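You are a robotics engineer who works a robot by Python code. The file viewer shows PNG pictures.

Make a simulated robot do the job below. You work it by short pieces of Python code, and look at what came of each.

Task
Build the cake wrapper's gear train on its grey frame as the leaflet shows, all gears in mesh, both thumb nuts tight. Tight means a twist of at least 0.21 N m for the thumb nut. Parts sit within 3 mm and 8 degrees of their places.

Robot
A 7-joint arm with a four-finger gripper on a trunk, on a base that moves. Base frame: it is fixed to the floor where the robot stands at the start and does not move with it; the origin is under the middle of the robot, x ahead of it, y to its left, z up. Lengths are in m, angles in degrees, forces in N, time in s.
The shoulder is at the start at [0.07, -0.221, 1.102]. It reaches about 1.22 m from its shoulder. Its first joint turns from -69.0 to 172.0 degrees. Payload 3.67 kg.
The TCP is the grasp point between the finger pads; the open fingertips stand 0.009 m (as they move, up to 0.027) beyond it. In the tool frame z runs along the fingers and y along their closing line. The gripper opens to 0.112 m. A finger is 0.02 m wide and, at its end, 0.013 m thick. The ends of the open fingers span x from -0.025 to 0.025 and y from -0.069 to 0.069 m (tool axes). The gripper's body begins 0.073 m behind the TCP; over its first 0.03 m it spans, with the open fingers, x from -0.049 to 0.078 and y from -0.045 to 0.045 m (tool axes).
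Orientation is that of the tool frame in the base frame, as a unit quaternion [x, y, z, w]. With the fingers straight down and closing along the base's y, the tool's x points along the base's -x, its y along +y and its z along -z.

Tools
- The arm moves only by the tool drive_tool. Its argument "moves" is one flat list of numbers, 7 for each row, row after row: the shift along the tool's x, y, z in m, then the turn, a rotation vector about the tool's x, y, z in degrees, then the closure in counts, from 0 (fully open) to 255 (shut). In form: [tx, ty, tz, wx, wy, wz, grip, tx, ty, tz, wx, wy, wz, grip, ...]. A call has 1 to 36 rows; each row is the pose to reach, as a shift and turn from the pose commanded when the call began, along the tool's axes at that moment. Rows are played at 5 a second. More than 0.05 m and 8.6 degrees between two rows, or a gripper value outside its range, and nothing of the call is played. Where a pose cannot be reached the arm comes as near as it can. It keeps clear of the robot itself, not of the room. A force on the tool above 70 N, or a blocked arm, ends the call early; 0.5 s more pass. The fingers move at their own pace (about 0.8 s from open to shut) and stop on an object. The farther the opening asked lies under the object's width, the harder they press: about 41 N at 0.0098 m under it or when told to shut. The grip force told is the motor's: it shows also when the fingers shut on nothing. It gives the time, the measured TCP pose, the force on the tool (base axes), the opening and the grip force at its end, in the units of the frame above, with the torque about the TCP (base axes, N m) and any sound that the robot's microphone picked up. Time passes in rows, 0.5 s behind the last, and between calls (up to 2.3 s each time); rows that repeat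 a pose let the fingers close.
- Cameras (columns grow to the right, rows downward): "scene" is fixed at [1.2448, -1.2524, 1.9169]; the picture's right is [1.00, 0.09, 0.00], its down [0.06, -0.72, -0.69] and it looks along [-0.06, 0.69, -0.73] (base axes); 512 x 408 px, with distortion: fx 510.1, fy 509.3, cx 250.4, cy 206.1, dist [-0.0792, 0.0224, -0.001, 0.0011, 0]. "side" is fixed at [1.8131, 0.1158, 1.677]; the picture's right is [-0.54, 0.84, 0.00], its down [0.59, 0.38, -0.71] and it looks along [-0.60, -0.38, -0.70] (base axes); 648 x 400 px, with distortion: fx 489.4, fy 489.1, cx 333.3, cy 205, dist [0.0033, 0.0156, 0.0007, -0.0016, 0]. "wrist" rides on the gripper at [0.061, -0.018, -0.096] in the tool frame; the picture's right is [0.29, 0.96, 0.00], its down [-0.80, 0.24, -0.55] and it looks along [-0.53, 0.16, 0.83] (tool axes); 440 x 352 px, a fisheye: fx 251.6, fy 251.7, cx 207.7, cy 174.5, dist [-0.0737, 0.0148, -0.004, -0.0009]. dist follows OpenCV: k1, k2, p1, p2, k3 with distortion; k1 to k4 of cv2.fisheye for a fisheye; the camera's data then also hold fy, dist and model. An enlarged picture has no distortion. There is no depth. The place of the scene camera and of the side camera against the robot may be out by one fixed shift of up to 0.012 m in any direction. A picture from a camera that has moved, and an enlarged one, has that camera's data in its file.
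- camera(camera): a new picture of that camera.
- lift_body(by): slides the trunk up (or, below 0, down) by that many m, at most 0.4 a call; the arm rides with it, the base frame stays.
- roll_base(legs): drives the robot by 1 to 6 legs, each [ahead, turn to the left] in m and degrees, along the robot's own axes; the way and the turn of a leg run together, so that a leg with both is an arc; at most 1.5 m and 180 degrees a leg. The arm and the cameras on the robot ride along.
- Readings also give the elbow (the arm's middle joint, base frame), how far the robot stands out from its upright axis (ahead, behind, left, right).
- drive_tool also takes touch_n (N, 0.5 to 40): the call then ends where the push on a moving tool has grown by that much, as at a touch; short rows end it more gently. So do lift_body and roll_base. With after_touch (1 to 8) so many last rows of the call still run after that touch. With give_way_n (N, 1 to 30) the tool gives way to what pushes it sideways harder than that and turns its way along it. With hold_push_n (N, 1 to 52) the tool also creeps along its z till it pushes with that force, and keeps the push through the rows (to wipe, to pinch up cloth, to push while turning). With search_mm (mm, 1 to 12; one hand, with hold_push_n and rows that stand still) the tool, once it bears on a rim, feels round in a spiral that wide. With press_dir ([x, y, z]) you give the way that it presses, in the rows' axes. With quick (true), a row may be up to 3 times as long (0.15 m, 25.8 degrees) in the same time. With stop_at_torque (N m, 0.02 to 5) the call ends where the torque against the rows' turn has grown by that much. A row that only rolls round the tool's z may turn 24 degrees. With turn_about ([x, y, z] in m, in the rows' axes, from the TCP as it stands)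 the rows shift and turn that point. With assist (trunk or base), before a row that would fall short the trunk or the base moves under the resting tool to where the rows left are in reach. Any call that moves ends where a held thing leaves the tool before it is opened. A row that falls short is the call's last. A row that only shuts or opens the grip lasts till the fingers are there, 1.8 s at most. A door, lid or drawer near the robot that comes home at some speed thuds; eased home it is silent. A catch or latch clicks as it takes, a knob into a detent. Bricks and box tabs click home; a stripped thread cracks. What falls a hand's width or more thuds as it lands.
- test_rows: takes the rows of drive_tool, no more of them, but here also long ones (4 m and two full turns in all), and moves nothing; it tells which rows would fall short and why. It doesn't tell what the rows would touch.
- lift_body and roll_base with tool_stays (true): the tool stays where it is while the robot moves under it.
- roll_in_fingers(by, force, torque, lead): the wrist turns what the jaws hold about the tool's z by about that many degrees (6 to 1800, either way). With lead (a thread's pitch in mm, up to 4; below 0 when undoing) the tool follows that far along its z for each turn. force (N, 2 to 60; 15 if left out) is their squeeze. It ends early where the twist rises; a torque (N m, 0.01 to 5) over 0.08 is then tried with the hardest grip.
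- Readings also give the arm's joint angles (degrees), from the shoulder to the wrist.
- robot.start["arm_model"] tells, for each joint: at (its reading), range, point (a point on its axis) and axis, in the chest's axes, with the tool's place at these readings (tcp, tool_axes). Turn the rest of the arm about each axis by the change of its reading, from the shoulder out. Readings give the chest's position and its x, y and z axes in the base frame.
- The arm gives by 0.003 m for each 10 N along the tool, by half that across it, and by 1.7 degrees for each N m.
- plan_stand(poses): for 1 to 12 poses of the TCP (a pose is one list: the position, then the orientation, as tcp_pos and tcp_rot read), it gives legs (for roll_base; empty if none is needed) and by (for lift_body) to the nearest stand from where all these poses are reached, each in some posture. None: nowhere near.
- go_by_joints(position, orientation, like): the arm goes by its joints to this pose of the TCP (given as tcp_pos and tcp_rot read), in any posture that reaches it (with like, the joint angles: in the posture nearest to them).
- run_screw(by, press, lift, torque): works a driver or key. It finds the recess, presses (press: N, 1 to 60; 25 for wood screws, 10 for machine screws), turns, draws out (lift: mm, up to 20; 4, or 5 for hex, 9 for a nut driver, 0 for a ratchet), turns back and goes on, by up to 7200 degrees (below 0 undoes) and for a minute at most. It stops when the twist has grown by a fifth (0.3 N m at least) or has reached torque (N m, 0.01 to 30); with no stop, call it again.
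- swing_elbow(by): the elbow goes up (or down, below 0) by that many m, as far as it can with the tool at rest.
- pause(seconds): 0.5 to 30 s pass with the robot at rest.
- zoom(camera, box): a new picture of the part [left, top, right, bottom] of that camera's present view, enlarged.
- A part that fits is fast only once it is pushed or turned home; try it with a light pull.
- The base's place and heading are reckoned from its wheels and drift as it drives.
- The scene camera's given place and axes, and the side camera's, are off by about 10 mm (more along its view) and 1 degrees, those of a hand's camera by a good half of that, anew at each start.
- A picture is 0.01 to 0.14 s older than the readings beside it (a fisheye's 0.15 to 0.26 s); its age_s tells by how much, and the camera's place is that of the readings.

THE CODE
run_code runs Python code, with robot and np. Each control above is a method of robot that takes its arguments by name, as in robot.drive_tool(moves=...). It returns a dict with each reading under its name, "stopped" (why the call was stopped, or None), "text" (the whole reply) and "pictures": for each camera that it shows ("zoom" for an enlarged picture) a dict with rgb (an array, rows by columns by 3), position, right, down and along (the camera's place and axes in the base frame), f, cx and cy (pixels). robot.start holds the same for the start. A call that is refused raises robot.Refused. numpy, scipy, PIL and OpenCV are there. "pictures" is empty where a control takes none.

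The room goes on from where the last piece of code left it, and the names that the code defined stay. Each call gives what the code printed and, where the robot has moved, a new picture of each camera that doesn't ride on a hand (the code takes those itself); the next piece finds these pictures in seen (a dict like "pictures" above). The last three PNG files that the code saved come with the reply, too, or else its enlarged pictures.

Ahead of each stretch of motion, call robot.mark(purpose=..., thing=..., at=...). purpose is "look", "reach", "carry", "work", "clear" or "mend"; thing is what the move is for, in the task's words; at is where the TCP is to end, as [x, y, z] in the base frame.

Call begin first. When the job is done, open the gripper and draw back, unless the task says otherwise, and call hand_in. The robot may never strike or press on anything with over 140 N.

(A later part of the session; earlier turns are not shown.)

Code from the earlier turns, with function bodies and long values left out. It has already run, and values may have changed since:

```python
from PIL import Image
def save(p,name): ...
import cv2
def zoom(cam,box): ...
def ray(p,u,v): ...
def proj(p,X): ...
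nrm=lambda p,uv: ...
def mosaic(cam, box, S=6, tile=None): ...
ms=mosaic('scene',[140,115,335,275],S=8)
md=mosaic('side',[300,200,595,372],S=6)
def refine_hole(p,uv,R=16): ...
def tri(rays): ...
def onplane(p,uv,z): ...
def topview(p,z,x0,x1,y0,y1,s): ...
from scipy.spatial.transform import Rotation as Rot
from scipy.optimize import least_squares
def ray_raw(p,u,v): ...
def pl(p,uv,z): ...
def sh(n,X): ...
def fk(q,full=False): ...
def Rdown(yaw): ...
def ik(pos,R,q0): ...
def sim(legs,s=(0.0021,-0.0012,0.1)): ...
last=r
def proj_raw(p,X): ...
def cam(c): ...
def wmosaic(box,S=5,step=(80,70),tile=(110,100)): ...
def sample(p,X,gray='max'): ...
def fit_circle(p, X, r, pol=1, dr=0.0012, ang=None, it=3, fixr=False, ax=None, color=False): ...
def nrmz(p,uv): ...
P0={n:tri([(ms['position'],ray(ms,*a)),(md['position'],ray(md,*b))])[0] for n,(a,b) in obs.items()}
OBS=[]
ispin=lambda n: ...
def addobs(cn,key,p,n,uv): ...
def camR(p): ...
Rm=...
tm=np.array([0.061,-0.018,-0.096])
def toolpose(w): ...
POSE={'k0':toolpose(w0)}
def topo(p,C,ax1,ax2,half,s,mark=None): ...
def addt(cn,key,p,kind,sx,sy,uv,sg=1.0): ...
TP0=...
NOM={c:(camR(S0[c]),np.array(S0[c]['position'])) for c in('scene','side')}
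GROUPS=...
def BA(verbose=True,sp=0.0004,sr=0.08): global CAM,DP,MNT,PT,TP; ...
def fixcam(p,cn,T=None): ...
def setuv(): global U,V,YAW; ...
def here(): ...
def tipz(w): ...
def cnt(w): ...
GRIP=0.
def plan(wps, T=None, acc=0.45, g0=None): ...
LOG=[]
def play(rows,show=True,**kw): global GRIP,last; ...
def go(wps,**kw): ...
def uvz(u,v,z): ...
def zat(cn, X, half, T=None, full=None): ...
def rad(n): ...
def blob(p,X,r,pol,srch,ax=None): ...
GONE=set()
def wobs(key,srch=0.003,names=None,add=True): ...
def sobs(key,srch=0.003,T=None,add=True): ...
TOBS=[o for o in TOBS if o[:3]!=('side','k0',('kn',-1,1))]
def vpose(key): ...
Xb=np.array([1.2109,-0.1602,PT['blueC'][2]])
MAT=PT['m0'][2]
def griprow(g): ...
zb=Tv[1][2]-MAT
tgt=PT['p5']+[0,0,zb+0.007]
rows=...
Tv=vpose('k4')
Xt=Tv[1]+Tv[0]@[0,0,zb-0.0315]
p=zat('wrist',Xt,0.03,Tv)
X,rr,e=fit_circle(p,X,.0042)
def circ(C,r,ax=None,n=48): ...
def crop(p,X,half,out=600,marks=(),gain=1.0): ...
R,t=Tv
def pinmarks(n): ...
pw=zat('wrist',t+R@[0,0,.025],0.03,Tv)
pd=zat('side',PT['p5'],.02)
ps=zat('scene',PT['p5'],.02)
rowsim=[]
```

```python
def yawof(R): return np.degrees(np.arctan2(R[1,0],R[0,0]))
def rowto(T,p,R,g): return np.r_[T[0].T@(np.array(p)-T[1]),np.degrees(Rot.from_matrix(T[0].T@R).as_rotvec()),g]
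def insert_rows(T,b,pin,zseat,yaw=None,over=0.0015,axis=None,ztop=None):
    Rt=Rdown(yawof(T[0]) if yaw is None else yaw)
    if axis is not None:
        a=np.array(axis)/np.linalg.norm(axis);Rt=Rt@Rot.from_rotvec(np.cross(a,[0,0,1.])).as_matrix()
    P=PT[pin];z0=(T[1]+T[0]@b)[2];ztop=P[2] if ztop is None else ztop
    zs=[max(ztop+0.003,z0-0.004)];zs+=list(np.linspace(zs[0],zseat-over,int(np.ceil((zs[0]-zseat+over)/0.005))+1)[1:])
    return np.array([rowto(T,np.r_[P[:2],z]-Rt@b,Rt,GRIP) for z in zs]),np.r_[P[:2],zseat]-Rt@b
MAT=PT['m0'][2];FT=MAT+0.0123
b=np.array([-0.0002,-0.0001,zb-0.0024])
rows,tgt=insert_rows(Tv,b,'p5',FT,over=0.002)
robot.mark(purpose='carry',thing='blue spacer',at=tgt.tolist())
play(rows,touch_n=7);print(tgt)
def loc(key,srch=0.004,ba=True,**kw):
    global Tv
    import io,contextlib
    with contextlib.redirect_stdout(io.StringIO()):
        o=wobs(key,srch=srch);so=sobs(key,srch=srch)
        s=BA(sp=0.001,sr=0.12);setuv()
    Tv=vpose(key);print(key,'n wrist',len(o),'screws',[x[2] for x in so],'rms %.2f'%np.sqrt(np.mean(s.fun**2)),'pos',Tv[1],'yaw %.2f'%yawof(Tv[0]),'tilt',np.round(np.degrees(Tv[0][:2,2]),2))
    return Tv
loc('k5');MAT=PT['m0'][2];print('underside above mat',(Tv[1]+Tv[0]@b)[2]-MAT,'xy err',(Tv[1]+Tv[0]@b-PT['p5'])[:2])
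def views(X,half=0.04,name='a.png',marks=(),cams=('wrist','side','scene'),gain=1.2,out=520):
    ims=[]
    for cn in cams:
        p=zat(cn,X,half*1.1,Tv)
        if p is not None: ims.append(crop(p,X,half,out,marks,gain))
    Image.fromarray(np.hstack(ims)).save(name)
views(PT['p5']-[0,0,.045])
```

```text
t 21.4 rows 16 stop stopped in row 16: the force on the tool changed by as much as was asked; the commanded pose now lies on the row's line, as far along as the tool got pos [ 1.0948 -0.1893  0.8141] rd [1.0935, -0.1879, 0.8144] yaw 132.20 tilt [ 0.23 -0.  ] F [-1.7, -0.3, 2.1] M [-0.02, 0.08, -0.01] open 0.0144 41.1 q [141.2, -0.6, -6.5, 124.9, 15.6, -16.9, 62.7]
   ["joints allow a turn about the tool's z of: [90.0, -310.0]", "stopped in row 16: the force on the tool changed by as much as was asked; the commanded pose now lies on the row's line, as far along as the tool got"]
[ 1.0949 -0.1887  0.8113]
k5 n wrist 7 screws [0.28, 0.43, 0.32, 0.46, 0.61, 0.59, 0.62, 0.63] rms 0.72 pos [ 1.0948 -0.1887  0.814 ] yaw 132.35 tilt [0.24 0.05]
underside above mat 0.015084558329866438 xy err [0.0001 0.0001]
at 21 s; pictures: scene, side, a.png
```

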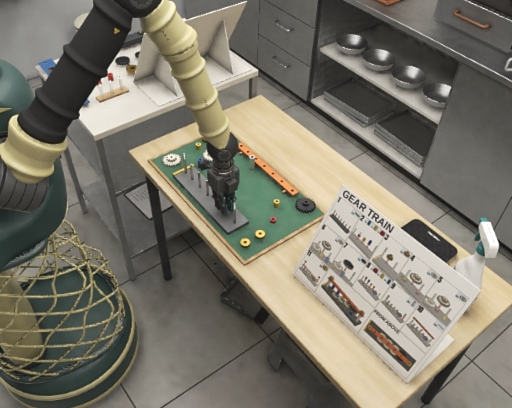

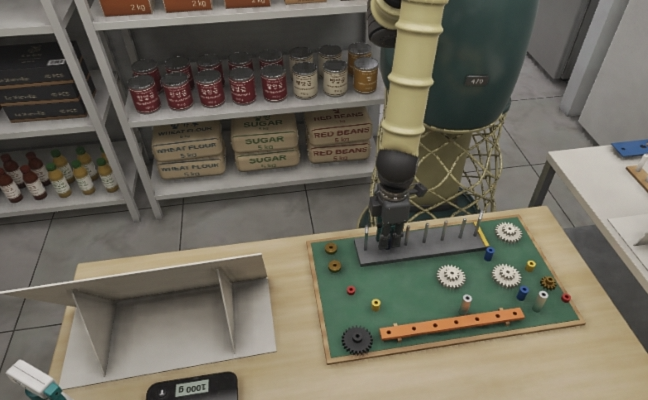

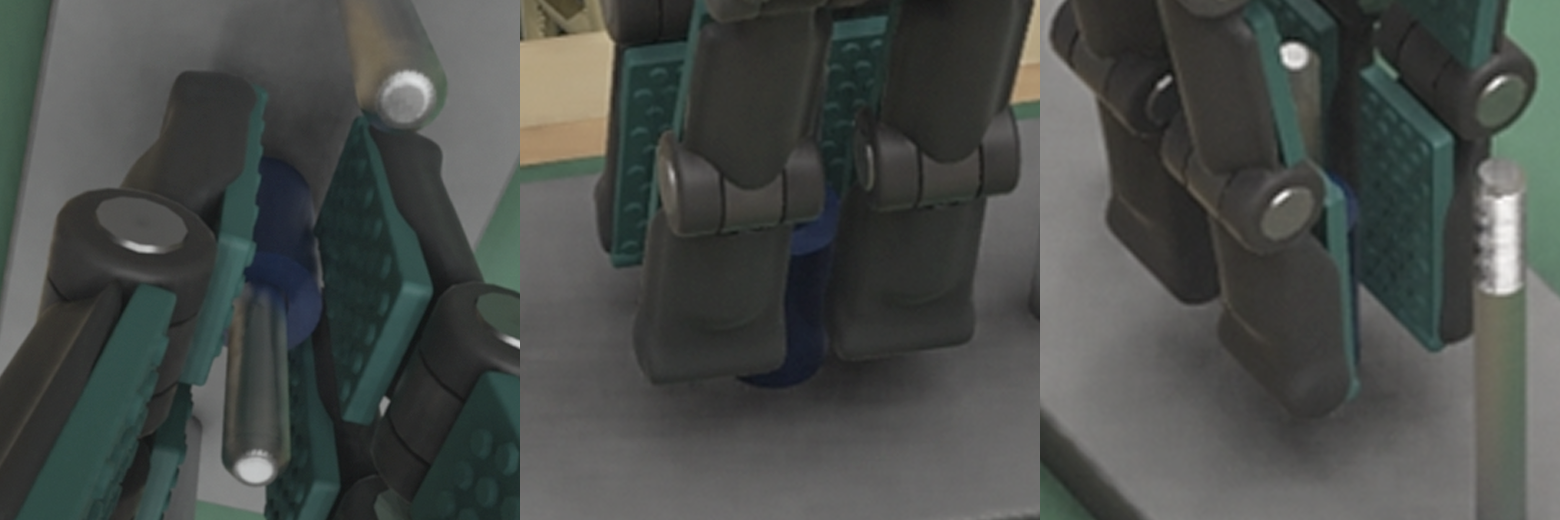

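```python
cd=fixcam(md,'side');cs=fixcam(ms,'scene')
ims=[]
for c in(cd,cs):
    X=np.r_[PT['p3'][:2],MAT+0.0135]
    ims.append(crop(c,X,.012,400,[(circ(np.r_[X[:2],MAT+.012],.004,n=24),(255,0,0)),(circ(np.r_[X[:2],MAT+.015],.004,n=24),(0,255,0))],1.3))
X=np.r_[PT['p5'][:2],MAT+.0135]
ims.append(crop(zat('side',X,.02),X,.015,400,[(circ(np.r_[X[:2],MAT+.012],.009),(255,0,0)),(circ(np.r_[X[:2],MAT+.015],.009),(0,255,0))],1.6))
Image.fromarray(np.hstack(ims)).save('a.png')
p=zat('wrist',PT['p5'],.01,Tv);X,sc=blob(p,PT['p5'],.0024,-1,.004);print(sc,fit_circle(p,X,.0024,-1),PT['p5'])
print(TP,MAT)
```

```text
0.8086822 (array([ 1.0956, -0.1897,  0.837 ]), np.float64(0.0018953407320992292), np.float64(0.02589828478065614)) [ 1.0949 -0.189   0.837 ]
{'kn': array([ 0.0257,  0.0694, -0.0391]), 'bs': array([ 0.0266,  0.0275, -0.078 ]), 'po': array([0.0248, 0.0562, 0.009 ]), 'pi': array([0.0052, 0.0561, 0.0091]), 's1': array([ 0.0189,  0.0408, -0.128 ]), 's2': array([ 0.0189,  0.0408, -0.0862])} 0.7579496129883487
at 21 s; pictures: a.png
```

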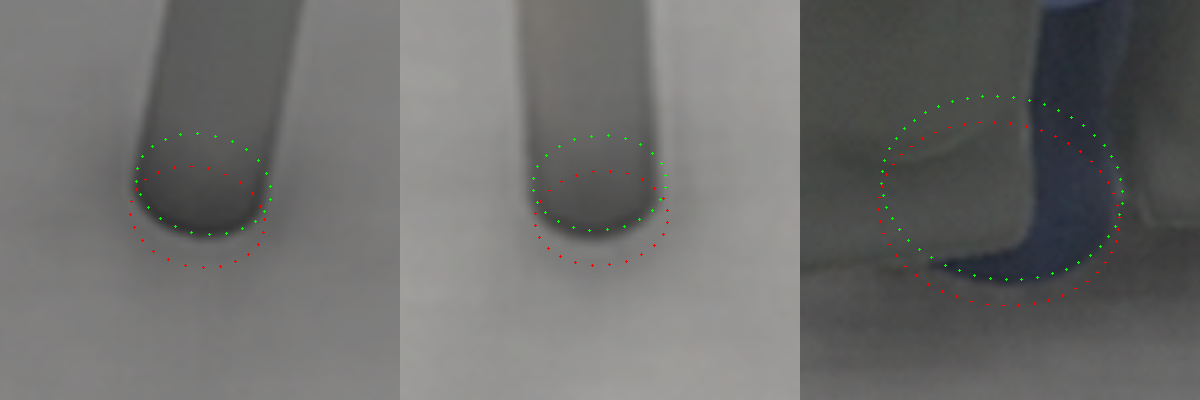

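```python
import io,contextlib
KEY=[5]
def solve1(key):
    R0,t0=POSE[key];O=[o for o in OBS if o[1]==key];TO=[o for o in TOBS if o[1]==key]
    def res(x):
        R=Rot.from_rotvec(x[:3]).as_matrix()@R0;t=t0+x[3:];Rc,tc=R@MNT[0],t+R@MNT[1];out=[]
        for cn,k,n,xy,sg in O: q=(PT[n]-tc)@Rc;out.append((q[:2]/q[2]-xy)/(sg+0.00012/q[2]))
        for cn,k,(kind,sx,sy),xy,sg in TO: q=(R@(TP[kind]*[sx,sy,1])+t-CAM[cn][1])@CAM[cn][0];out.append((q[:2]/q[2]-xy)/sg)
        return np.concatenate(out+[x[:3]/np.radians(.12),x[3:]/.001])
    s=least_squares(res,np.zeros(6),x_scale=.001,loss='soft_l1',f_scale=1.5);DP[key]=s.x;return s
def loc(srch=0.004):
    global Tv
    KEY[0]+=1;key='k%d'%KEY[0]
    with contextlib.redirect_stdout(io.StringIO()):
        o=wobs(key,srch=srch);so=sobs(key,srch=srch)
    s=solve1(key);Tv=vpose(key)
    print(key,'wrist pts',len(o),'screws',sum(x[2]>.35 for x in so),'rms %.2f'%np.sqrt(np.mean(s.fun**2)),'pos',Tv[1],'yaw %.2f'%yawof(Tv[0]),'tilt',np.round(np.degrees(Tv[0][:2,2]),2),'d',np.round(s.x[3:]*1000,1))
    return Tv
FT=MAT+0.0146
def hole(X,r=0.0042,cn='wrist',srch=0.004,half=0.015):
    p=zat(cn,X,half,Tv);X1,sc=blob(p,X,r,1,srch);X2,rr,e=fit_circle(p,X1,r);return X2,rr,e,sc
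def release_and_reach(name,thing,P,yaw,tip,w,wrel=0.030,zclear=None,v_in=0.09,P2=None):
    # P: xy of the part, tip: fingertip height above the mat
    tgt=np.r_[P[:2],MAT+tip+0.0268];t=Tv[1]
    zc=(zclear or PT['p6'][2]+0.008)+0.027
    d=np.linalg.norm(tgt[:2]-t[:2])
    rows=plan([dict(p=np.r_[t[:2],zc-0.02],R=Tv[0],v=0.16,r=0.0),dict(p=np.r_[t[:2],zc+0.018],R=Tv[0],r=0.04),dict(p=np.r_[tgt[:2],zc+0.018],yaw=yaw,g=cnt(w),r=0.06),dict(p=tgt+[0,0,0.025],r=0),dict(p=tgt,v=v_in)],T=Tv,g0=cnt(wrel))
    robot.mark(purpose='reach',thing=thing,at=tgt.tolist())
    return np.vstack([griprow(round(cnt(wrel))),rows]),tgt
rows,tgt=release_and_reach('yelB','yellow spacer',PT['yelB'],YAW,0.007,0.034)
print(np.round(rows,3))
```

```text
[[  0.      0.      0.      0.      0.      0.    187.   ]
 [ -0.      0.     -0.01    0.     -0.     -0.    187.   ]
 [ -0.      0.     -0.036   0.     -0.     -0.    187.   ]
 [ -0.      0.     -0.068   0.     -0.     -0.    187.   ]
 [ -0.009   0.022  -0.094   0.026   0.015   0.047 186.   ]
 [ -0.026   0.061  -0.095   0.082   0.048   0.146 183.   ]
 [ -0.042   0.1    -0.095   0.135   0.08    0.241 181.   ]
 [ -0.058   0.137  -0.086   0.201   0.119   0.359 178.   ]
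 [ -0.064   0.154  -0.052   0.209   0.123   0.373 178.   ]
 [ -0.064   0.154  -0.021   0.209   0.123   0.373 178.   ]
 [ -0.064   0.153   0.      0.209   0.123   0.373 178.   ]
 [ -0.064   0.153   0.016   0.209   0.123   0.373 178.   ]
 [ -0.064   0.153   0.023   0.209   0.123   0.373 178.   ]]
at 21 s; pictures: none, as the robot has not moved
```

```python
play(rows);print(tgt);GONE.add('yelB')
loc()
X,rr,e,sc=hole(PT['yelB']);print('part in tool',Tv[0].T@(X-Tv[1]),rr,e,sc,'vs map',(X-PT['yelB'])[:2])
views(PT['yelB'],0.035)
```

```text
t 25.0 rows 13 stop None pos [ 1.2513 -0.133   0.79  ] rd [1.2512, -0.1322, 0.7897] yaw 131.78 tilt [-0.48 -0.17] F [0.1, -0.9, -0.1] M [-0.01, -0.01, 0.01] open 0.0338 0.1 q [129.8, 0.5, -9.9, 100.4, 14.6, -31.1, 63.4]
   ["joints allow a turn about the tool's z of: [140.0, -300.0]"]
[ 1.2516 -0.133   0.7917]
k6 wrist pts 3 screws 7 rms 0.85 pos [ 1.2513 -0.1333  0.7909] yaw 131.83 tilt [-0.54  0.1 ] d [ 0.  -0.3  0.9]
part in tool [0.0008 0.0009 0.0118] 0.004185048659398618 0.010076914803300762 0.9414476 vs map [-0.0003  0.0009]
at 25 s; pictures: scene, side, a.png
```

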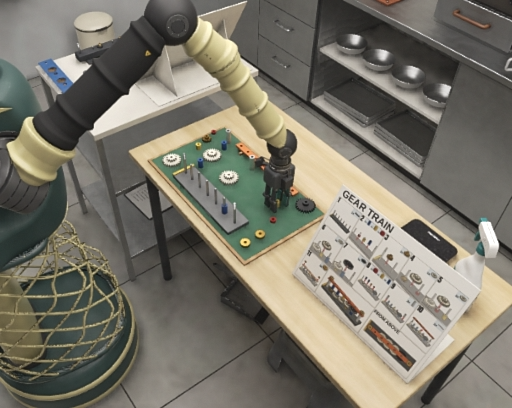

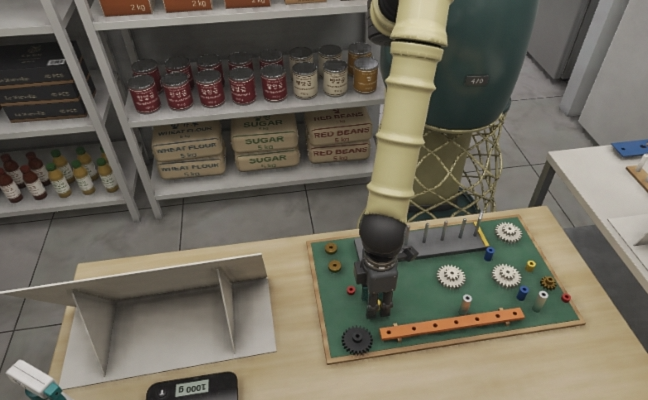

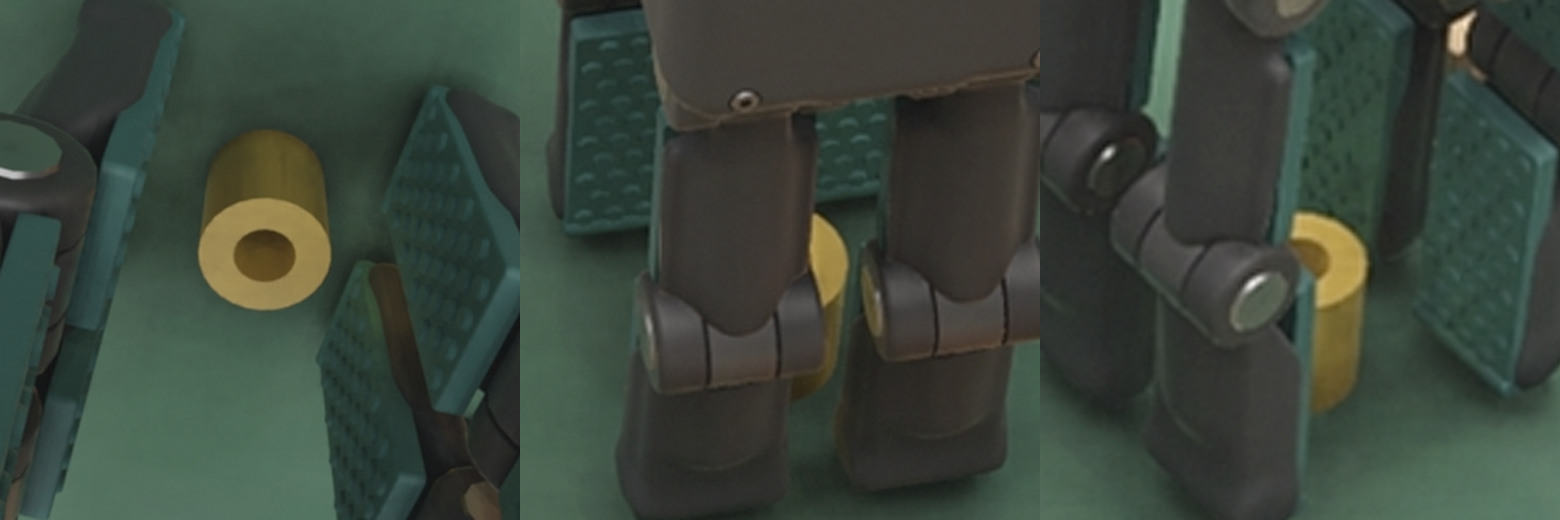

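```python
def grip_and_carry(thing,pin,yaw=None,g=255,hover=0.006,lift_in=0.002,pre=None,zmin=None):
    global zb
    zb=Tv[1][2]-MAT-lift_in
    tgt=PT[pin]+[0,0,zb+hover];yaw=YAW if yaw is None else yaw
    zc=max(tgt[2]+0.014,zmin or 0)
    rows=plan([dict(p=np.r_[Tv[1][:2],zc],R=Tv[0],r=0.05),dict(p=np.r_[tgt[:2],zc],yaw=yaw,r=0.03),dict(p=tgt,v=0.08)],T=Tv,g0=g)
    robot.mark(purpose='carry',thing=thing,at=tgt.tolist())
    play(np.vstack([griprow(g),rows]));print('target',tgt,'zb',zb)
def inhand(h,r=0.0042,ro=0.009,pin=None):
    # spacer in the groove: top hole's ray against the tool's plane x=0
    R,t=Tv;Xt=t+R@[0,0,zb-h];X,rr,e,sc=hole(Xt,r)
    c=MNT[1];d=R.T@(X-t)-c;k=(-0.0002-c[0])/d[0];top=c+k*d
    print('hole',R.T@(X-t),round(rr*1000,2),round(e,3),round(float(sc),2),'-> top',top,'expected z',zb-h)
    b=top+[0,0,h]
    if pin: print('pin in tool',R.T@(PT[pin]-t),'b',b)
    mk=[(circ(t+R@top,ro),(255,0,0)),(circ(t+R@b,ro),(255,0,255))]+([(circ(PT[pin]-[0,0,d_],.004,n=16),(0,255,0)) for d_ in(.012,.025)] if pin else [])
    views(t+R@(b-[0,0,.006]),.028,marks=mk,gain=1.4)
    return b
grip_and_carry('yellow spacer','p4')
loc();b=inhand(0.021,pin='p4')
```

```text
t 28.0 rows 11 stop None pos [ 1.0638 -0.1542  0.8728] rd [1.0639, -0.1537, 0.874] yaw 131.81 tilt [ 0.27 -0.3 ] F [0.1, 0.6, 0.7] M [0.0, 0.02, 0.01] open 0.0136 41.2 q [148.3, -6.3, -3.9, 126.5, 18.3, -22.9, 65.9]
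   ["joints allow a turn about the tool's z of: [40.0, -320.0]"]
target [ 1.0644 -0.1552  0.874 ] zb 0.030962428608431125
k7 wrist pts 3 screws 7 rms 1.84 pos [ 1.0652 -0.1535  0.8734] yaw 131.60 tilt [0.38 0.15] d [1.3 0.6 0.6]
hole [0.0003 0.0002 0.01  ] 4.22 0.018 0.88 -> top [-0.0002  0.0003  0.0108] expected z 0.009962428608431124
pin in tool [-0.0006 -0.0019  0.0363] b [-0.0002  0.0003  0.0318]
at 28 s; pictures: scene, side, a.png
```

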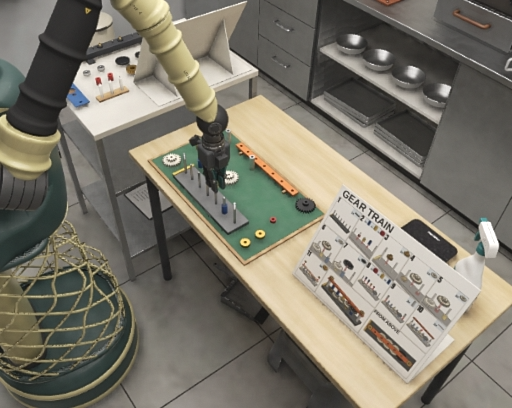

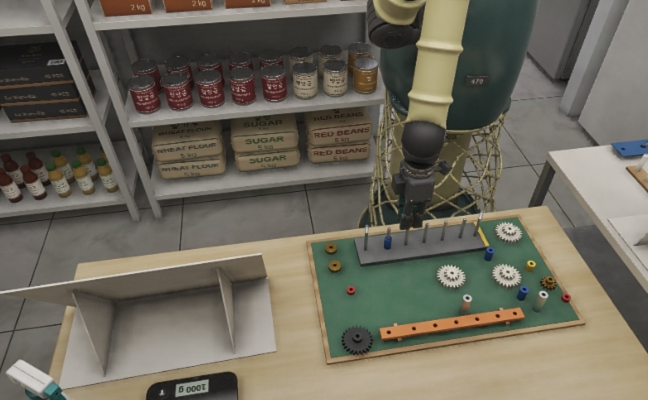

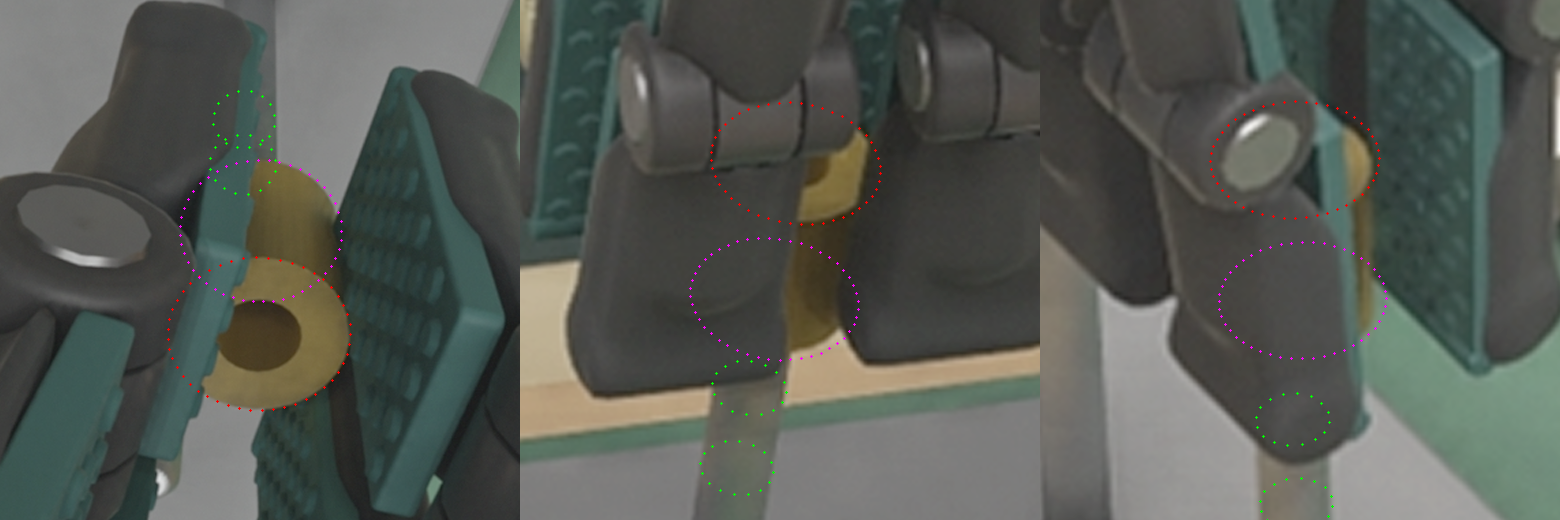

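```python
w=cam('wrist');print(w['age_s'],toolpose(w)[1],POSE['k7'][1])
print(wobs('k7',add=False).keys());print(sobs('k7',add=False))
loc()
s=solve1('k8');O=[o for o in OBS if o[1]=='k8']+[o for o in TOBS if o[1]=='k8']
for i,o in enumerate(O): print(o[0],o[2],np.round(s.fun[2*i:2*i+2],1))
s=solve1('k7');O=[o for o in OBS if o[1]=='k7']+[o for o in TOBS if o[1]=='k7']
for i,o in enumerate(O): print(o[0],o[2],np.round(s.fun[2*i:2*i+2],1))
save(w,'a.png')
```

```text
0.242 [ 1.0638 -0.1542  0.8728] [ 1.0638 -0.1542  0.8728]
k7 {'p2': [0.21, -1.99], 'p3': [-1.41, -2.0], 'wC': [-0.25, -4.31]}
dict_keys(['p2', 'p3', 'wC'])
[('sc', [-1.4, -1.1], 0.36), ('sc', [-1.5, -1.0], 0.43), ('sc', [-1.8, -1.3], 0.21), ('sc', [-1.4, -0.8], 0.43), ('si', [-0.8, -0.0], 0.62), ('si', [-0.8, -0.0], 0.66), ('si', [-0.8, 0.0], 0.65), ('si', [-0.7, 0.0], 0.73)]
k8 wrist pts 3 screws 6 rms 1.85 pos [ 1.0651 -0.1535  0.8734] yaw 131.59 tilt [0.38 0.15] d [1.3 0.6 0.6]
wrist p2 [ 0.1 -2.5]
wrist p3 [-1.3  5.8]
wrist wC [4.4 1.2]
scene ('s1', 1, -1) [1.  0.2]
scene ('s1', -1, -1) [0.3 0.3]
scene ('s2', -1, -1) [ 0.9 -0.9]
side ('s1', 1, 1) [-0.1 -1.1]
side ('s1', -1, 1) [-0.6 -0.9]
side ('s2', 1, 1) [ 1.1 -0.1]
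side ('s2', -1, 1) [0.2 0.1]
wrist p2 [ 0.1 -2.6]
wrist p3 [-1.3  5.7]
wrist wC [4.4 1.2]
scene ('s1', 1, -1) [1.  0.1]
scene ('s1', -1, -1) [0.3 0.3]
scene ('s2', -1, -1) [ 0.7 -0.8]
side ('s1', 1, 1) [-0.1 -1.1]
side ('s1', -1, 1) [-0.6 -0.9]
side ('s2', 1, 1) [ 1.1 -0.1]
side ('s2', -1, 1) [0.2 0.1]
at 28 s; pictures: a.png
```

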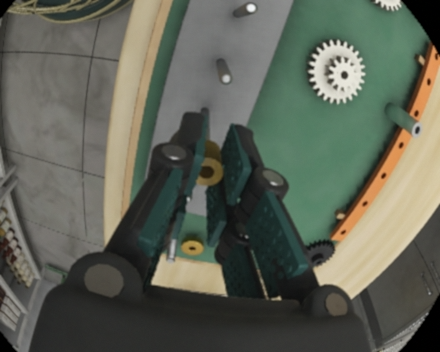

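```python
r=robot.pause(seconds=0.5);print(r['clock'],r['tcp_pos'],r['tcp_rot'],r['opening'])
OBS=[o for o in OBS if o[1]!='k8'];TOBS=[o for o in TOBS if o[1]!='k8']
w=cam('wrist');print(toolpose(w))
loc(0.005)
key='k%d'%KEY[0]
wobs(key,add=False);print(sobs(key,add=False))
s=solve1(key);O=[o for o in OBS if o[1]==key]+[o for o in TOBS if o[1]==key]
for i,o in enumerate(O): print(o[0],o[2],np.round(s.fun[2*i:2*i+2],1),end=';')
b=inhand(0.021,pin='p4')
```

```text
28.5 [1.0636, -0.1536, 0.8737] [0.407, 0.913, -0.002, 0.002] 0.0136
(array([[-0.6667,  0.7454,  0.0049],
       [ 0.7453,  0.6667, -0.0053],
       [-0.0072,  0.0001, -1.    ]]), array([ 1.0636, -0.1542,  0.8733]))
k9 wrist pts 10 screws 7 rms 0.35 pos [ 1.0643 -0.1545  0.8731] yaw 131.85 tilt [ 0.33 -0.24] d [ 0.7 -0.3 -0.2]
k9 {'black': [-0.8, -0.69], 'h2': [-0.6, -0.71], 'h3': [-0.64, -0.69], 'h4': [-0.51, -0.46], 'h5': [-0.55, -0.54], 'h6': [-0.57, -0.51], 'p2': [-0.82, -0.29], 'p3': [-0.56, -0.24], 'postB': [-0.53, -0.42], 'wC': [-0.52, -0.27]}
[('sc', [-1.1, 0.0], 0.41), ('sc', [-1.2, -0.1], 0.39), ('sc', [-1.6, -0.6], 0.21), ('sc', [-1.5, -0.3], 0.38), ('si', [-0.6, 0.4], 0.66), ('si', [-0.6, 0.5], 0.65), ('si', [-0.6, 0.4], 0.62), ('si', [-0.6, 0.5], 0.69)]
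wrist black [-0.2  0.6];wrist h2 [0.4 0.5];wrist h3 [0.2 0.5];wrist h4 [-0.1 -0.3];wrist h5 [ 0.  -0.1];wrist h6 [-0.2 -0. ];wrist p2 [-0.4  0.6];wrist p3 [-0.4 -0.7];wrist postB [ 0.2 -0.2];wrist wC [-0.1 -0.7];scene ('s1', 1, -1) [-0. -0.];scene ('s1', -1, -1) [-0.2  0. ];scene ('s2', -1, -1) [-0.6 -0.2];side ('s1', 1, 1) [-0.2 -0.1];side ('s1', -1, 1) [-0.1 -0.4];side ('s2', 1, 1) [-0.   0.1];side ('s2', -1, 1) [-0.  -0.1];hole [0.0003 0.0002 0.01  ] 4.22 0.019 0.87 -> top [-0.0002  0.0003  0.0108] expected z 0.009962428608431124
pin in tool [-0.0003 -0.0005  0.036 ] b [-0.0002  0.0003  0.0318]
at 29 s; pictures: scene, side, a.png
```

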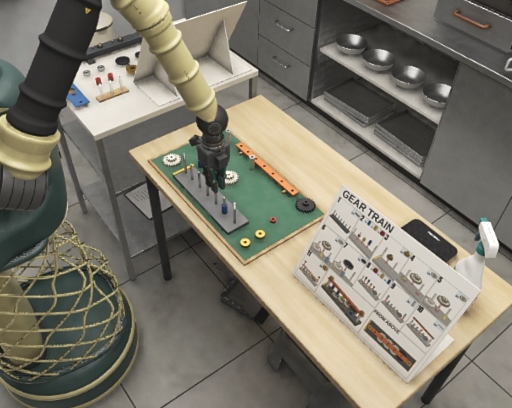

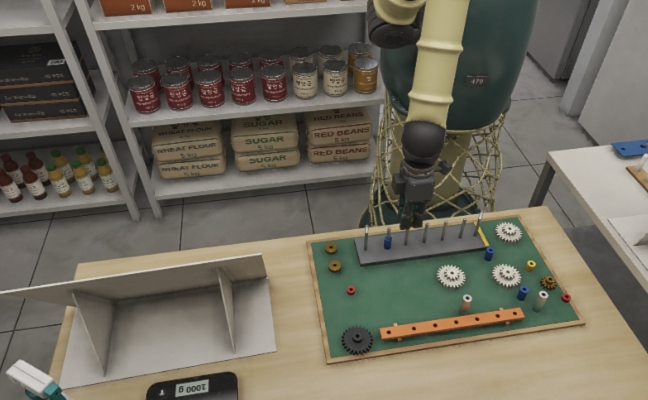

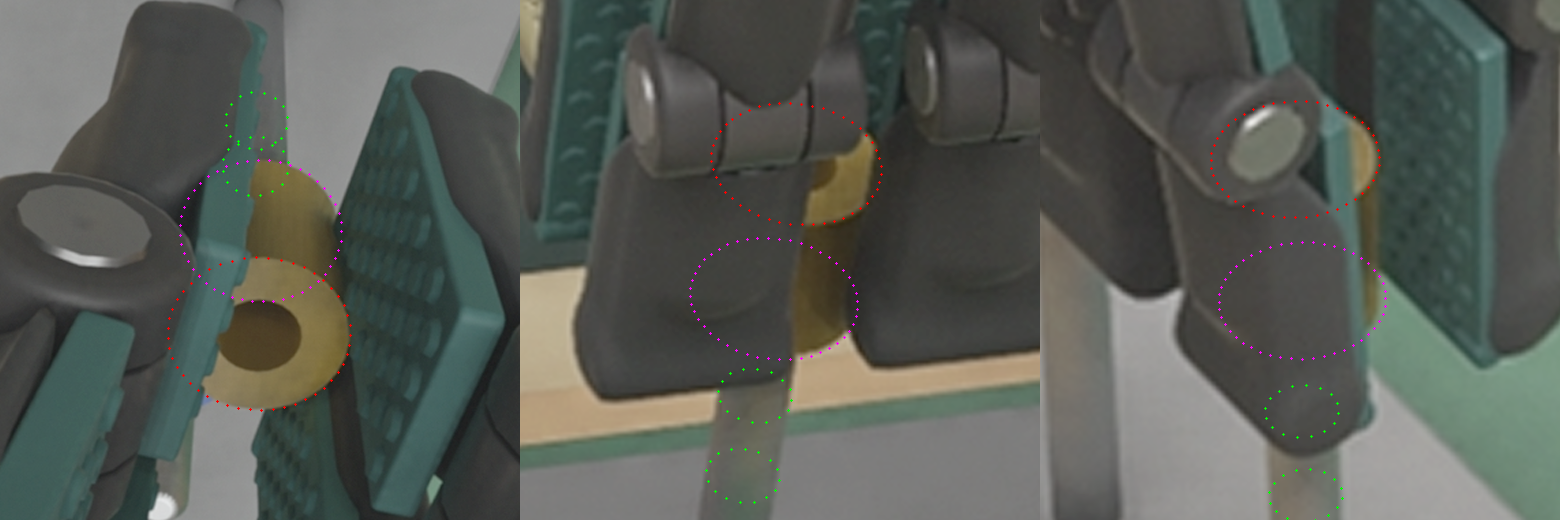

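```python
OBS=[o for o in OBS if o[1] not in('k7',)];TOBS=[o for o in TOBS if o[1] not in('k7',)]
uns=('k1','k2','k3','k4','k6')
OBS=[(o[0],o[1]+'w')+o[2:] if o[1] in uns else o for o in OBS]
for k in uns: POSE[k+'w']=POSE[k]
import inspect
def BA(verbose=True,sp=0.0008,sr=0.1):
    global CAM,MNT,PT,TP,DP
    names=sorted({o[2] for o in OBS});tn=list(TP0);keys=sorted({o[1] for o in OBS+TOBS if o[1]})
    ni={n:i for i,n in enumerate(names)};ki={k:i for i,k in enumerate(keys)}
    kw=np.array([5. if k.endswith('w') else 1.5 if k in uns else 1. for k in keys])[:,None]
    a=18;b=a+3*len(names);c=b+3*len(tn)
    x0=np.r_[np.zeros(18),np.concatenate([PT.get(n,P0[n]) for n in names]),np.concatenate([TP[n] for n in tn]),np.zeros(6*len(keys))]
    ci=lambda o: 0 if o[0]=='scene' else 1 if o[0]=='side' else 2+ki[o[1]]
    oc=np.array([ci(o) for o in OBS+TOBS]);oxy=np.array([o[3] for o in OBS+TOBS]);osg=np.array([o[4] for o in OBS+TOBS])[:,None]
    op=np.array([ni[o[2]] for o in OBS]);tk=np.array([ki[o[1]] for o in TOBS]);tt=np.array([tn.index(o[2][0]) for o in TOBS]);tsg=np.array([[o[2][1],o[2][2],1] for o in TOBS])
    R0=np.array([POSE[k][0] for k in keys]);t0=np.array([POSE[k][1] for k in keys])
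    tp0=np.array([TP0[n][0] for n in tn]);tps=np.array([TP0[n][1] for n in tn]);gi=[[ni[n] for n in g if n in ni] for g in GROUPS]
    def unpack(x):
        C={cn:(Rot.from_rotvec(x[6*i:6*i+3]).as_matrix()@NOM[cn][0],NOM[cn][1]+x[6*i+3:6*i+6]) for i,cn in enumerate(('scene','side'))}
        M=(Rot.from_rotvec(x[12:15]).as_matrix()@Rm,tm+x[15:18]);dp=x[c:].reshape(-1,6)
        return C,M,x[a:b].reshape(-1,3),x[b:c].reshape(-1,3),Rot.from_rotvec(dp[:,:3]).as_matrix()@R0,t0+dp[:,3:],dp
    def res(x):
        C,M,P,Tp,R,t,dp=unpack(x)
        Rc=np.concatenate([[C['scene'][0],C['side'][0]],R@M[0]]);tc=np.concatenate([[C['scene'][1],C['side'][1]],t+R@M[1]])
        X=np.concatenate([P[op],np.einsum('nij,nj->ni',R[tk],Tp[tt]*tsg)+t[tk]])
        q=np.einsum('ni,nij->nj',X-tc[oc],Rc[oc])
        out=[((q[:,:2]/q[:,2:]-oxy)/osg).ravel(),x[0:12]/.03,x[12:15]/.01,x[15:18]/.005,((Tp-tp0)/tps).ravel(),(dp[:,:3]/kw/np.radians(sr)).ravel(),(dp[:,3:]/kw/sp).ravel()]
        out+=[(P[g,2]-P[g,2].mean())/0.0001 for g in gi if g]
        return np.concatenate(out)
    s=least_squares(res,x0,x_scale=0.001,loss='soft_l1',f_scale=1.5)
    CAM,MNT,P,Tp,R,t,dp=unpack(s.x);PT={**PT,**{n:P[i] for n,i in ni.items()}};TP=dict(zip(tn,Tp));DP={k:dp[i] for k,i in ki.items()}
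    setuv()
    if verbose:
        print('rms %.2f'%np.sqrt(np.mean(s.fun**2)),'mount',np.degrees(s.x[12:15]),s.x[15:18],'pitch %.2f'%(np.linalg.norm(PT['p5']-PT['p1'])*250),'mat',PT['m0'][2])
        print('outliers',[o[:3] for i,o in enumerate(OBS+TOBS) if np.abs(s.fun[2*i:2*i+2]).max()>3])
    return s
s=BA();print({k:np.round(np.r_[np.degrees(v[:3]),v[3:]*1000],2).tolist() for k,v in DP.items()})
MAT=PT['m0'][2];FT=MAT+0.0146
_plan=plan
def plan(wps,tail=True,**kw):
    rows=_plan(wps,**kw)
    if tail:
        e=rows[-1].copy();pr=rows[-2] if len(rows)>1 else np.r_[np.zeros(6),e[6]]
        d=pr-e;d[6]=0;n=np.linalg.norm(d[:3])
        rows=np.vstack([rows[:-1],e+d*min(.2,.0012/max(n,1e-6)),e+d*min(.03,.0002/max(n,1e-6)),e])
    return rows
Tv=vpose('k9');b=inhand(0.021,pin='p4')
rows,tgt=insert_rows(Tv,b,'p4',FT,over=0.002)
robot.mark(purpose='carry',thing='yellow spacer',at=tgt.tolist())
play(rows,touch_n=7);print(tgt)
def seated(pin,zs,b):
    loc();X=Tv[1]+Tv[0]@b;print('underside over seat %.1f mm'%((X[2]-zs)*1000),'xy',np.round((X-PT[pin])[:2]*1000,1))
    views(np.r_[PT[pin][:2],zs+0.015],0.045)
seated('p4',FT,b)
```

```text
rms 0.48 mount [ 0.274  -0.2168  0.1079] [ 0.0093 -0.0017 -0.0047] pitch 45.59 mat 0.7581927223533246
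outliers [('side', 'k0', ('bs', -1, -1))]
{'k0': [0.02, 0.15, -0.03, -0.48, 0.86, -2.0], 'k1': [-0.02, 0.02, -0.04, 0.41, -0.37, 0.57], 'k1w': [0.24, -0.18, -0.08, 0.48, 0.54, 0.56], 'k2': [0.0, 0.03, -0.07, 0.62, -0.44, 0.23], 'k2w': [0.16, -0.11, -0.12, 1.21, -0.28, -0.58], 'k3': [0.01, -0.01, 0.04, -0.81, -0.62, -0.39], 'k3w': [-0.07, -0.06, -0.05, -1.34, -1.08, 1.09], 'k4': [-0.02, -0.01, -0.01, -0.83, -0.16, 0.88], 'k4w': [-0.0, -0.13, -0.04, -0.1, -0.22, 0.76], 'k5': [0.04, -0.03, 0.1, 0.08, 0.65, 0.1], 'k6': [0.04, 0.0, 0.05, 0.02, -0.74, 0.79], 'k6w': [0.07, 0.0, 0.05, -0.27, -0.67, 2.29], 'k9': [0.05, -0.08, -0.01, 0.69, -0.23, -0.07]}
hole [0.0004 0.0001 0.01  ] 4.22 0.02 0.87 -> top [-0.0002  0.0003  0.0109] expected z 0.009962428608431124
pin in tool [-0.0003 -0.0004  0.036 ] b [-0.0002  0.0003  0.0319]
t 32.4 rows 15 stop stopped in row 15: the force on the tool changed by as much as was asked; the commanded pose now lies on the row's line, as far along as the tool got pos [ 1.0645 -0.1549  0.8043] rd [1.0644, -0.1558, 0.8032] yaw 131.85 tilt [-0.24  0.16] F [-0.4, 0.2, 0.9] M [-0.02, -0.01, -0.01] open 0.0136 40.7 q [140.5, -3.8, -2.9, 125.7, 19.2, -15.8, 64.5]
   ["joints allow a turn about the tool's z of: [70.0, -320.0]", "stopped in row 15: the force on the tool changed by as much as was asked; the commanded pose now lies on the row's line, as far along as the tool got"]
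[ 1.064  -0.1551  0.8047]
k10 wrist pts 5 screws 7 rms 0.22 pos [ 1.0646 -0.1554  0.8043] yaw 131.80 tilt [-0.2   0.19] d [ 0.1 -0.6  0. ]
underside over seat -0.3 mm xy [ 0.5 -0.2]
at 32 s; pictures: scene, side, a.png
```

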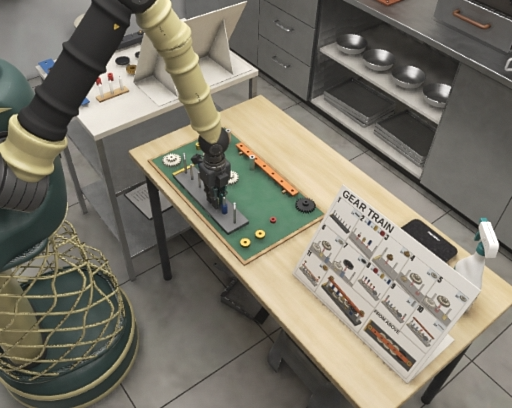

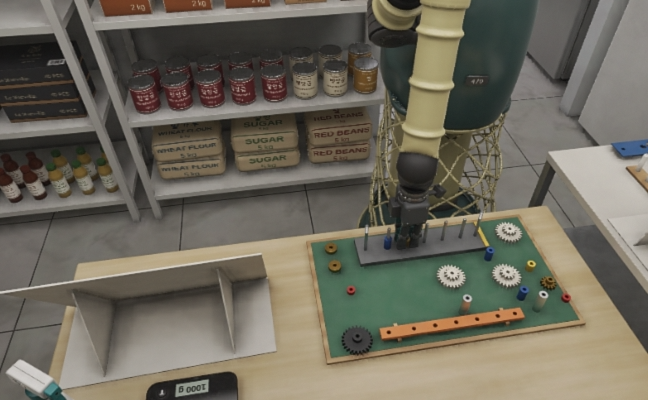

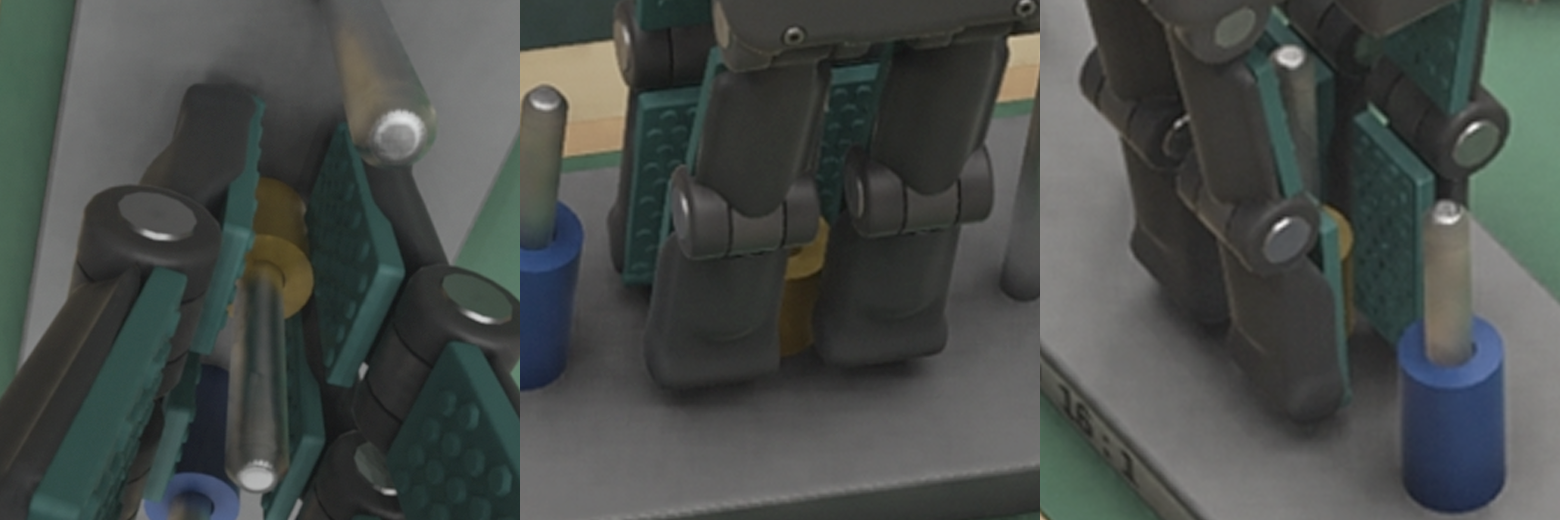

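```python
def play(rows,show=True,**kw):
    global GRIP,last
    r=robot.drive_tool(moves=[float(x) for x in np.asarray(rows).ravel()],**kw);GRIP=float(rows[-1][6]);last=r
    LOG.append((r,rows))
    if show: rep(r,len(rows))
    return r
def rep(r,n=None):
    print('t',r['clock'],'rows',n,'stop',(r['stopped'] or '')[:110],'| rd',r['tcp_pos'],'F',r['wrist_force'],'M',r['ft_torque'],'open',r['opening'],r['grasp_force'],'q',r['joint angles'])
    extra=[l for l in r['text'].split('\n') if not l.split(':')[0] in('clock','tcp_pos','tcp_rot','wrist_force','ft_torque','opening','grasp_force','joint angles','elbow','trunk travel left (down, up)','robot x, y, heading','stands out','chest position','chest axes') and not l.startswith('stopped in')]
    if extra: print('  ',extra)
def atpart(n,r=0.0042):
    GONE.add(n);loc()
    X,rr,e,sc=hole(PT[n],r);q=Tv[0].T@(X-Tv[1]);print('part in tool',q,round(rr*1000,2),round(e,3),round(float(sc),2),'vs map',np.round((X-PT[n])[:2]*1000,1),'tips over mat %.1f'%((Tv[1][2]-0.0268-MAT)*1000))
    views(PT[n],0.04);return X
rows,tgt=release_and_reach('redB','red spacer',PT['redB'],YAW,0.004,0.034,v_in=0.07)
play(rows);print(tgt)
X=atpart('redB')
```

```text
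t 36.0 rows 16 stop  | rd [1.2434, -0.1986, 0.7881] F [0.2, -0.2, 0.2] M [0.01, 0.01, 0.01] open 0.0336 0.0 q [132.1, 4.2, -12.6, 106.0, 14.5, -27.0, 58.2]
   ["joints allow a turn about the tool's z of: [150.0, -290.0]"]
[ 1.2445 -0.1995  0.789 ]
k11 wrist pts 3 screws 7 rms 0.46 pos [ 1.2432 -0.1992  0.789 ] yaw 131.85 tilt [0.04 0.07] d [0.2 0.2 1.7]
part in tool [-0.001   0.001   0.0202] 4.22 0.01 0.96 vs map [0.1 0.3] tips over mat 4.0
at 36 s; pictures: scene, side, a.png
```

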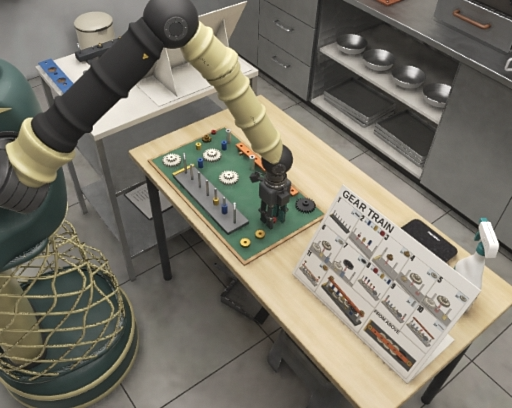

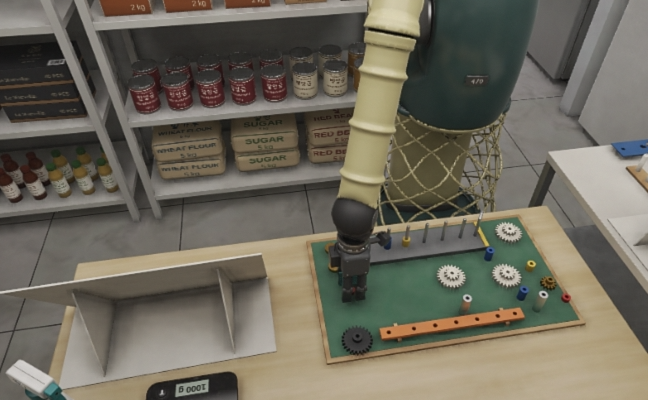

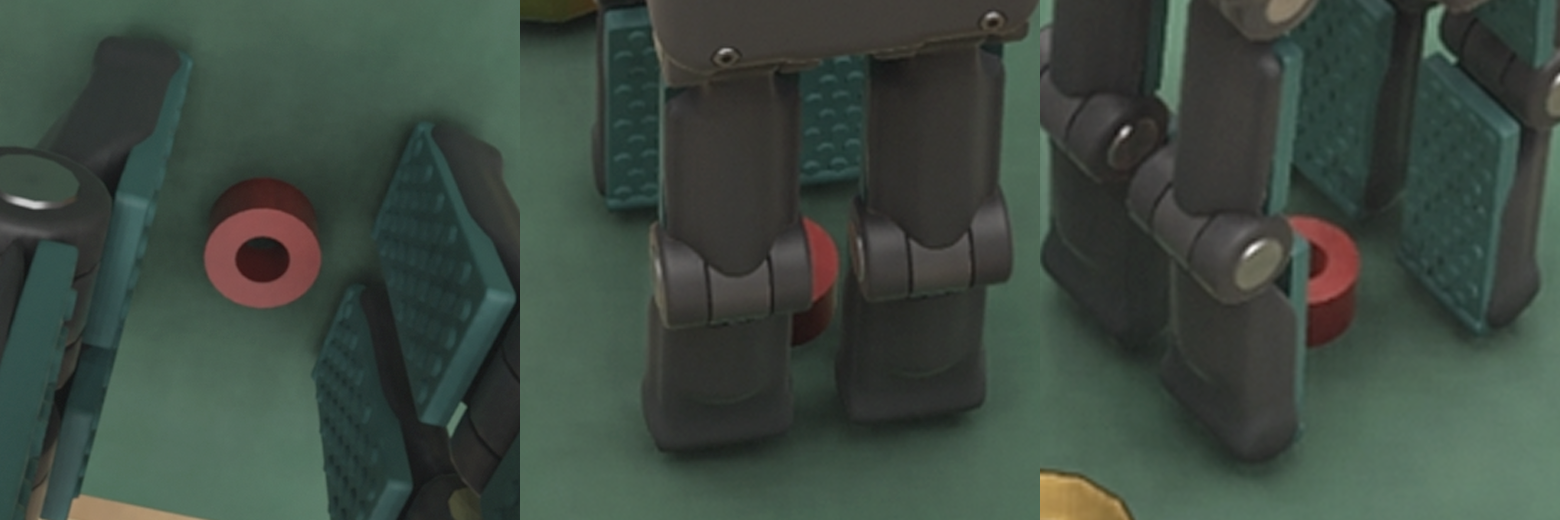

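```python
def grip_and_carry(thing,pin,X=None,tip=None,yaw=None,gyaw=None,g=255,hover=0.006,lift_in=0.0012,zmin=None,z0=None,bxy=(0,0),wpre=None):
    global zb
    R,t=Tv;pre=np.zeros(6);T=Tv
    if X is not None:
        p=np.r_[X[:2],t[2] if tip is None else MAT+tip+0.0268];Rg=Rdown(yawof(R) if gyaw is None else gyaw)
        pre=rowto(Tv,p,Rg,0)[:6];T=(Rg,p)
    zb=T[1][2]-(MAT if z0 is None else z0)-lift_in
    yaw=YAW if yaw is None else yaw
    tgt=PT[pin]+[0,0,zb+hover]-Rdown(yaw)@np.r_[bxy,0]
    zc=max(tgt[2]+0.014,zmin or 0)
    rows=plan([dict(p=np.r_[T[1][:2],zc],R=T[0],r=0.05),dict(p=np.r_[tgt[:2],zc],yaw=yaw,r=0.03),dict(p=tgt,v=0.08)],T=T,g0=g)
    rows=np.array([rowto(Tv,T[1]+T[0]@r_[:3],T[0]@Rot.from_rotvec(np.radians(r_[3:6])).as_matrix(),r_[6]) for r_ in rows])
    head=[np.r_[pre,g]] if X is None else [np.r_[pre,GRIP+8 if wpre is None else round(cnt(wpre))],np.r_[pre,g]]
    robot.mark(purpose='carry',thing=thing,at=tgt.tolist())
    play(np.vstack(head+[rows]));print('target',tgt,'zb',zb)
grip_and_carry('red spacer','p3',X=X,tip=0.0027,g=236)
loc();b=inhand(0.0105,pin='p3')
```

```text
t 39.5 rows 15 stop  | rd [1.0342, -0.1207, 0.8704] F [-0.5, 0.9, -0.5] M [-0.02, -0.02, -0.05] open 0.0137 18.4 q [148.8, -9.6, -0.3, 127.0, 21.9, -23.0, 67.2]
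   ["joints allow a turn about the tool's z of: [20.0, -320.0]"]
target [ 1.0339 -0.1211  0.8715] zb 0.028300000000000082
k12 wrist pts 13 screws 6 rms 0.44 pos [ 1.0344 -0.1216  0.8707] yaw 131.83 tilt [0.04 0.04] d [1.2 0.  0.1]
hole [-0.0014  0.0006  0.0178] 3.88 0.141 0.77 -> top [-0.0002  0.0002  0.0158] expected z 0.01780000000000008
pin in tool [ 0.0007 -0.0001  0.0335] b [-0.0002  0.0002  0.0263]
at 40 s; pictures: scene, side, a.png
```

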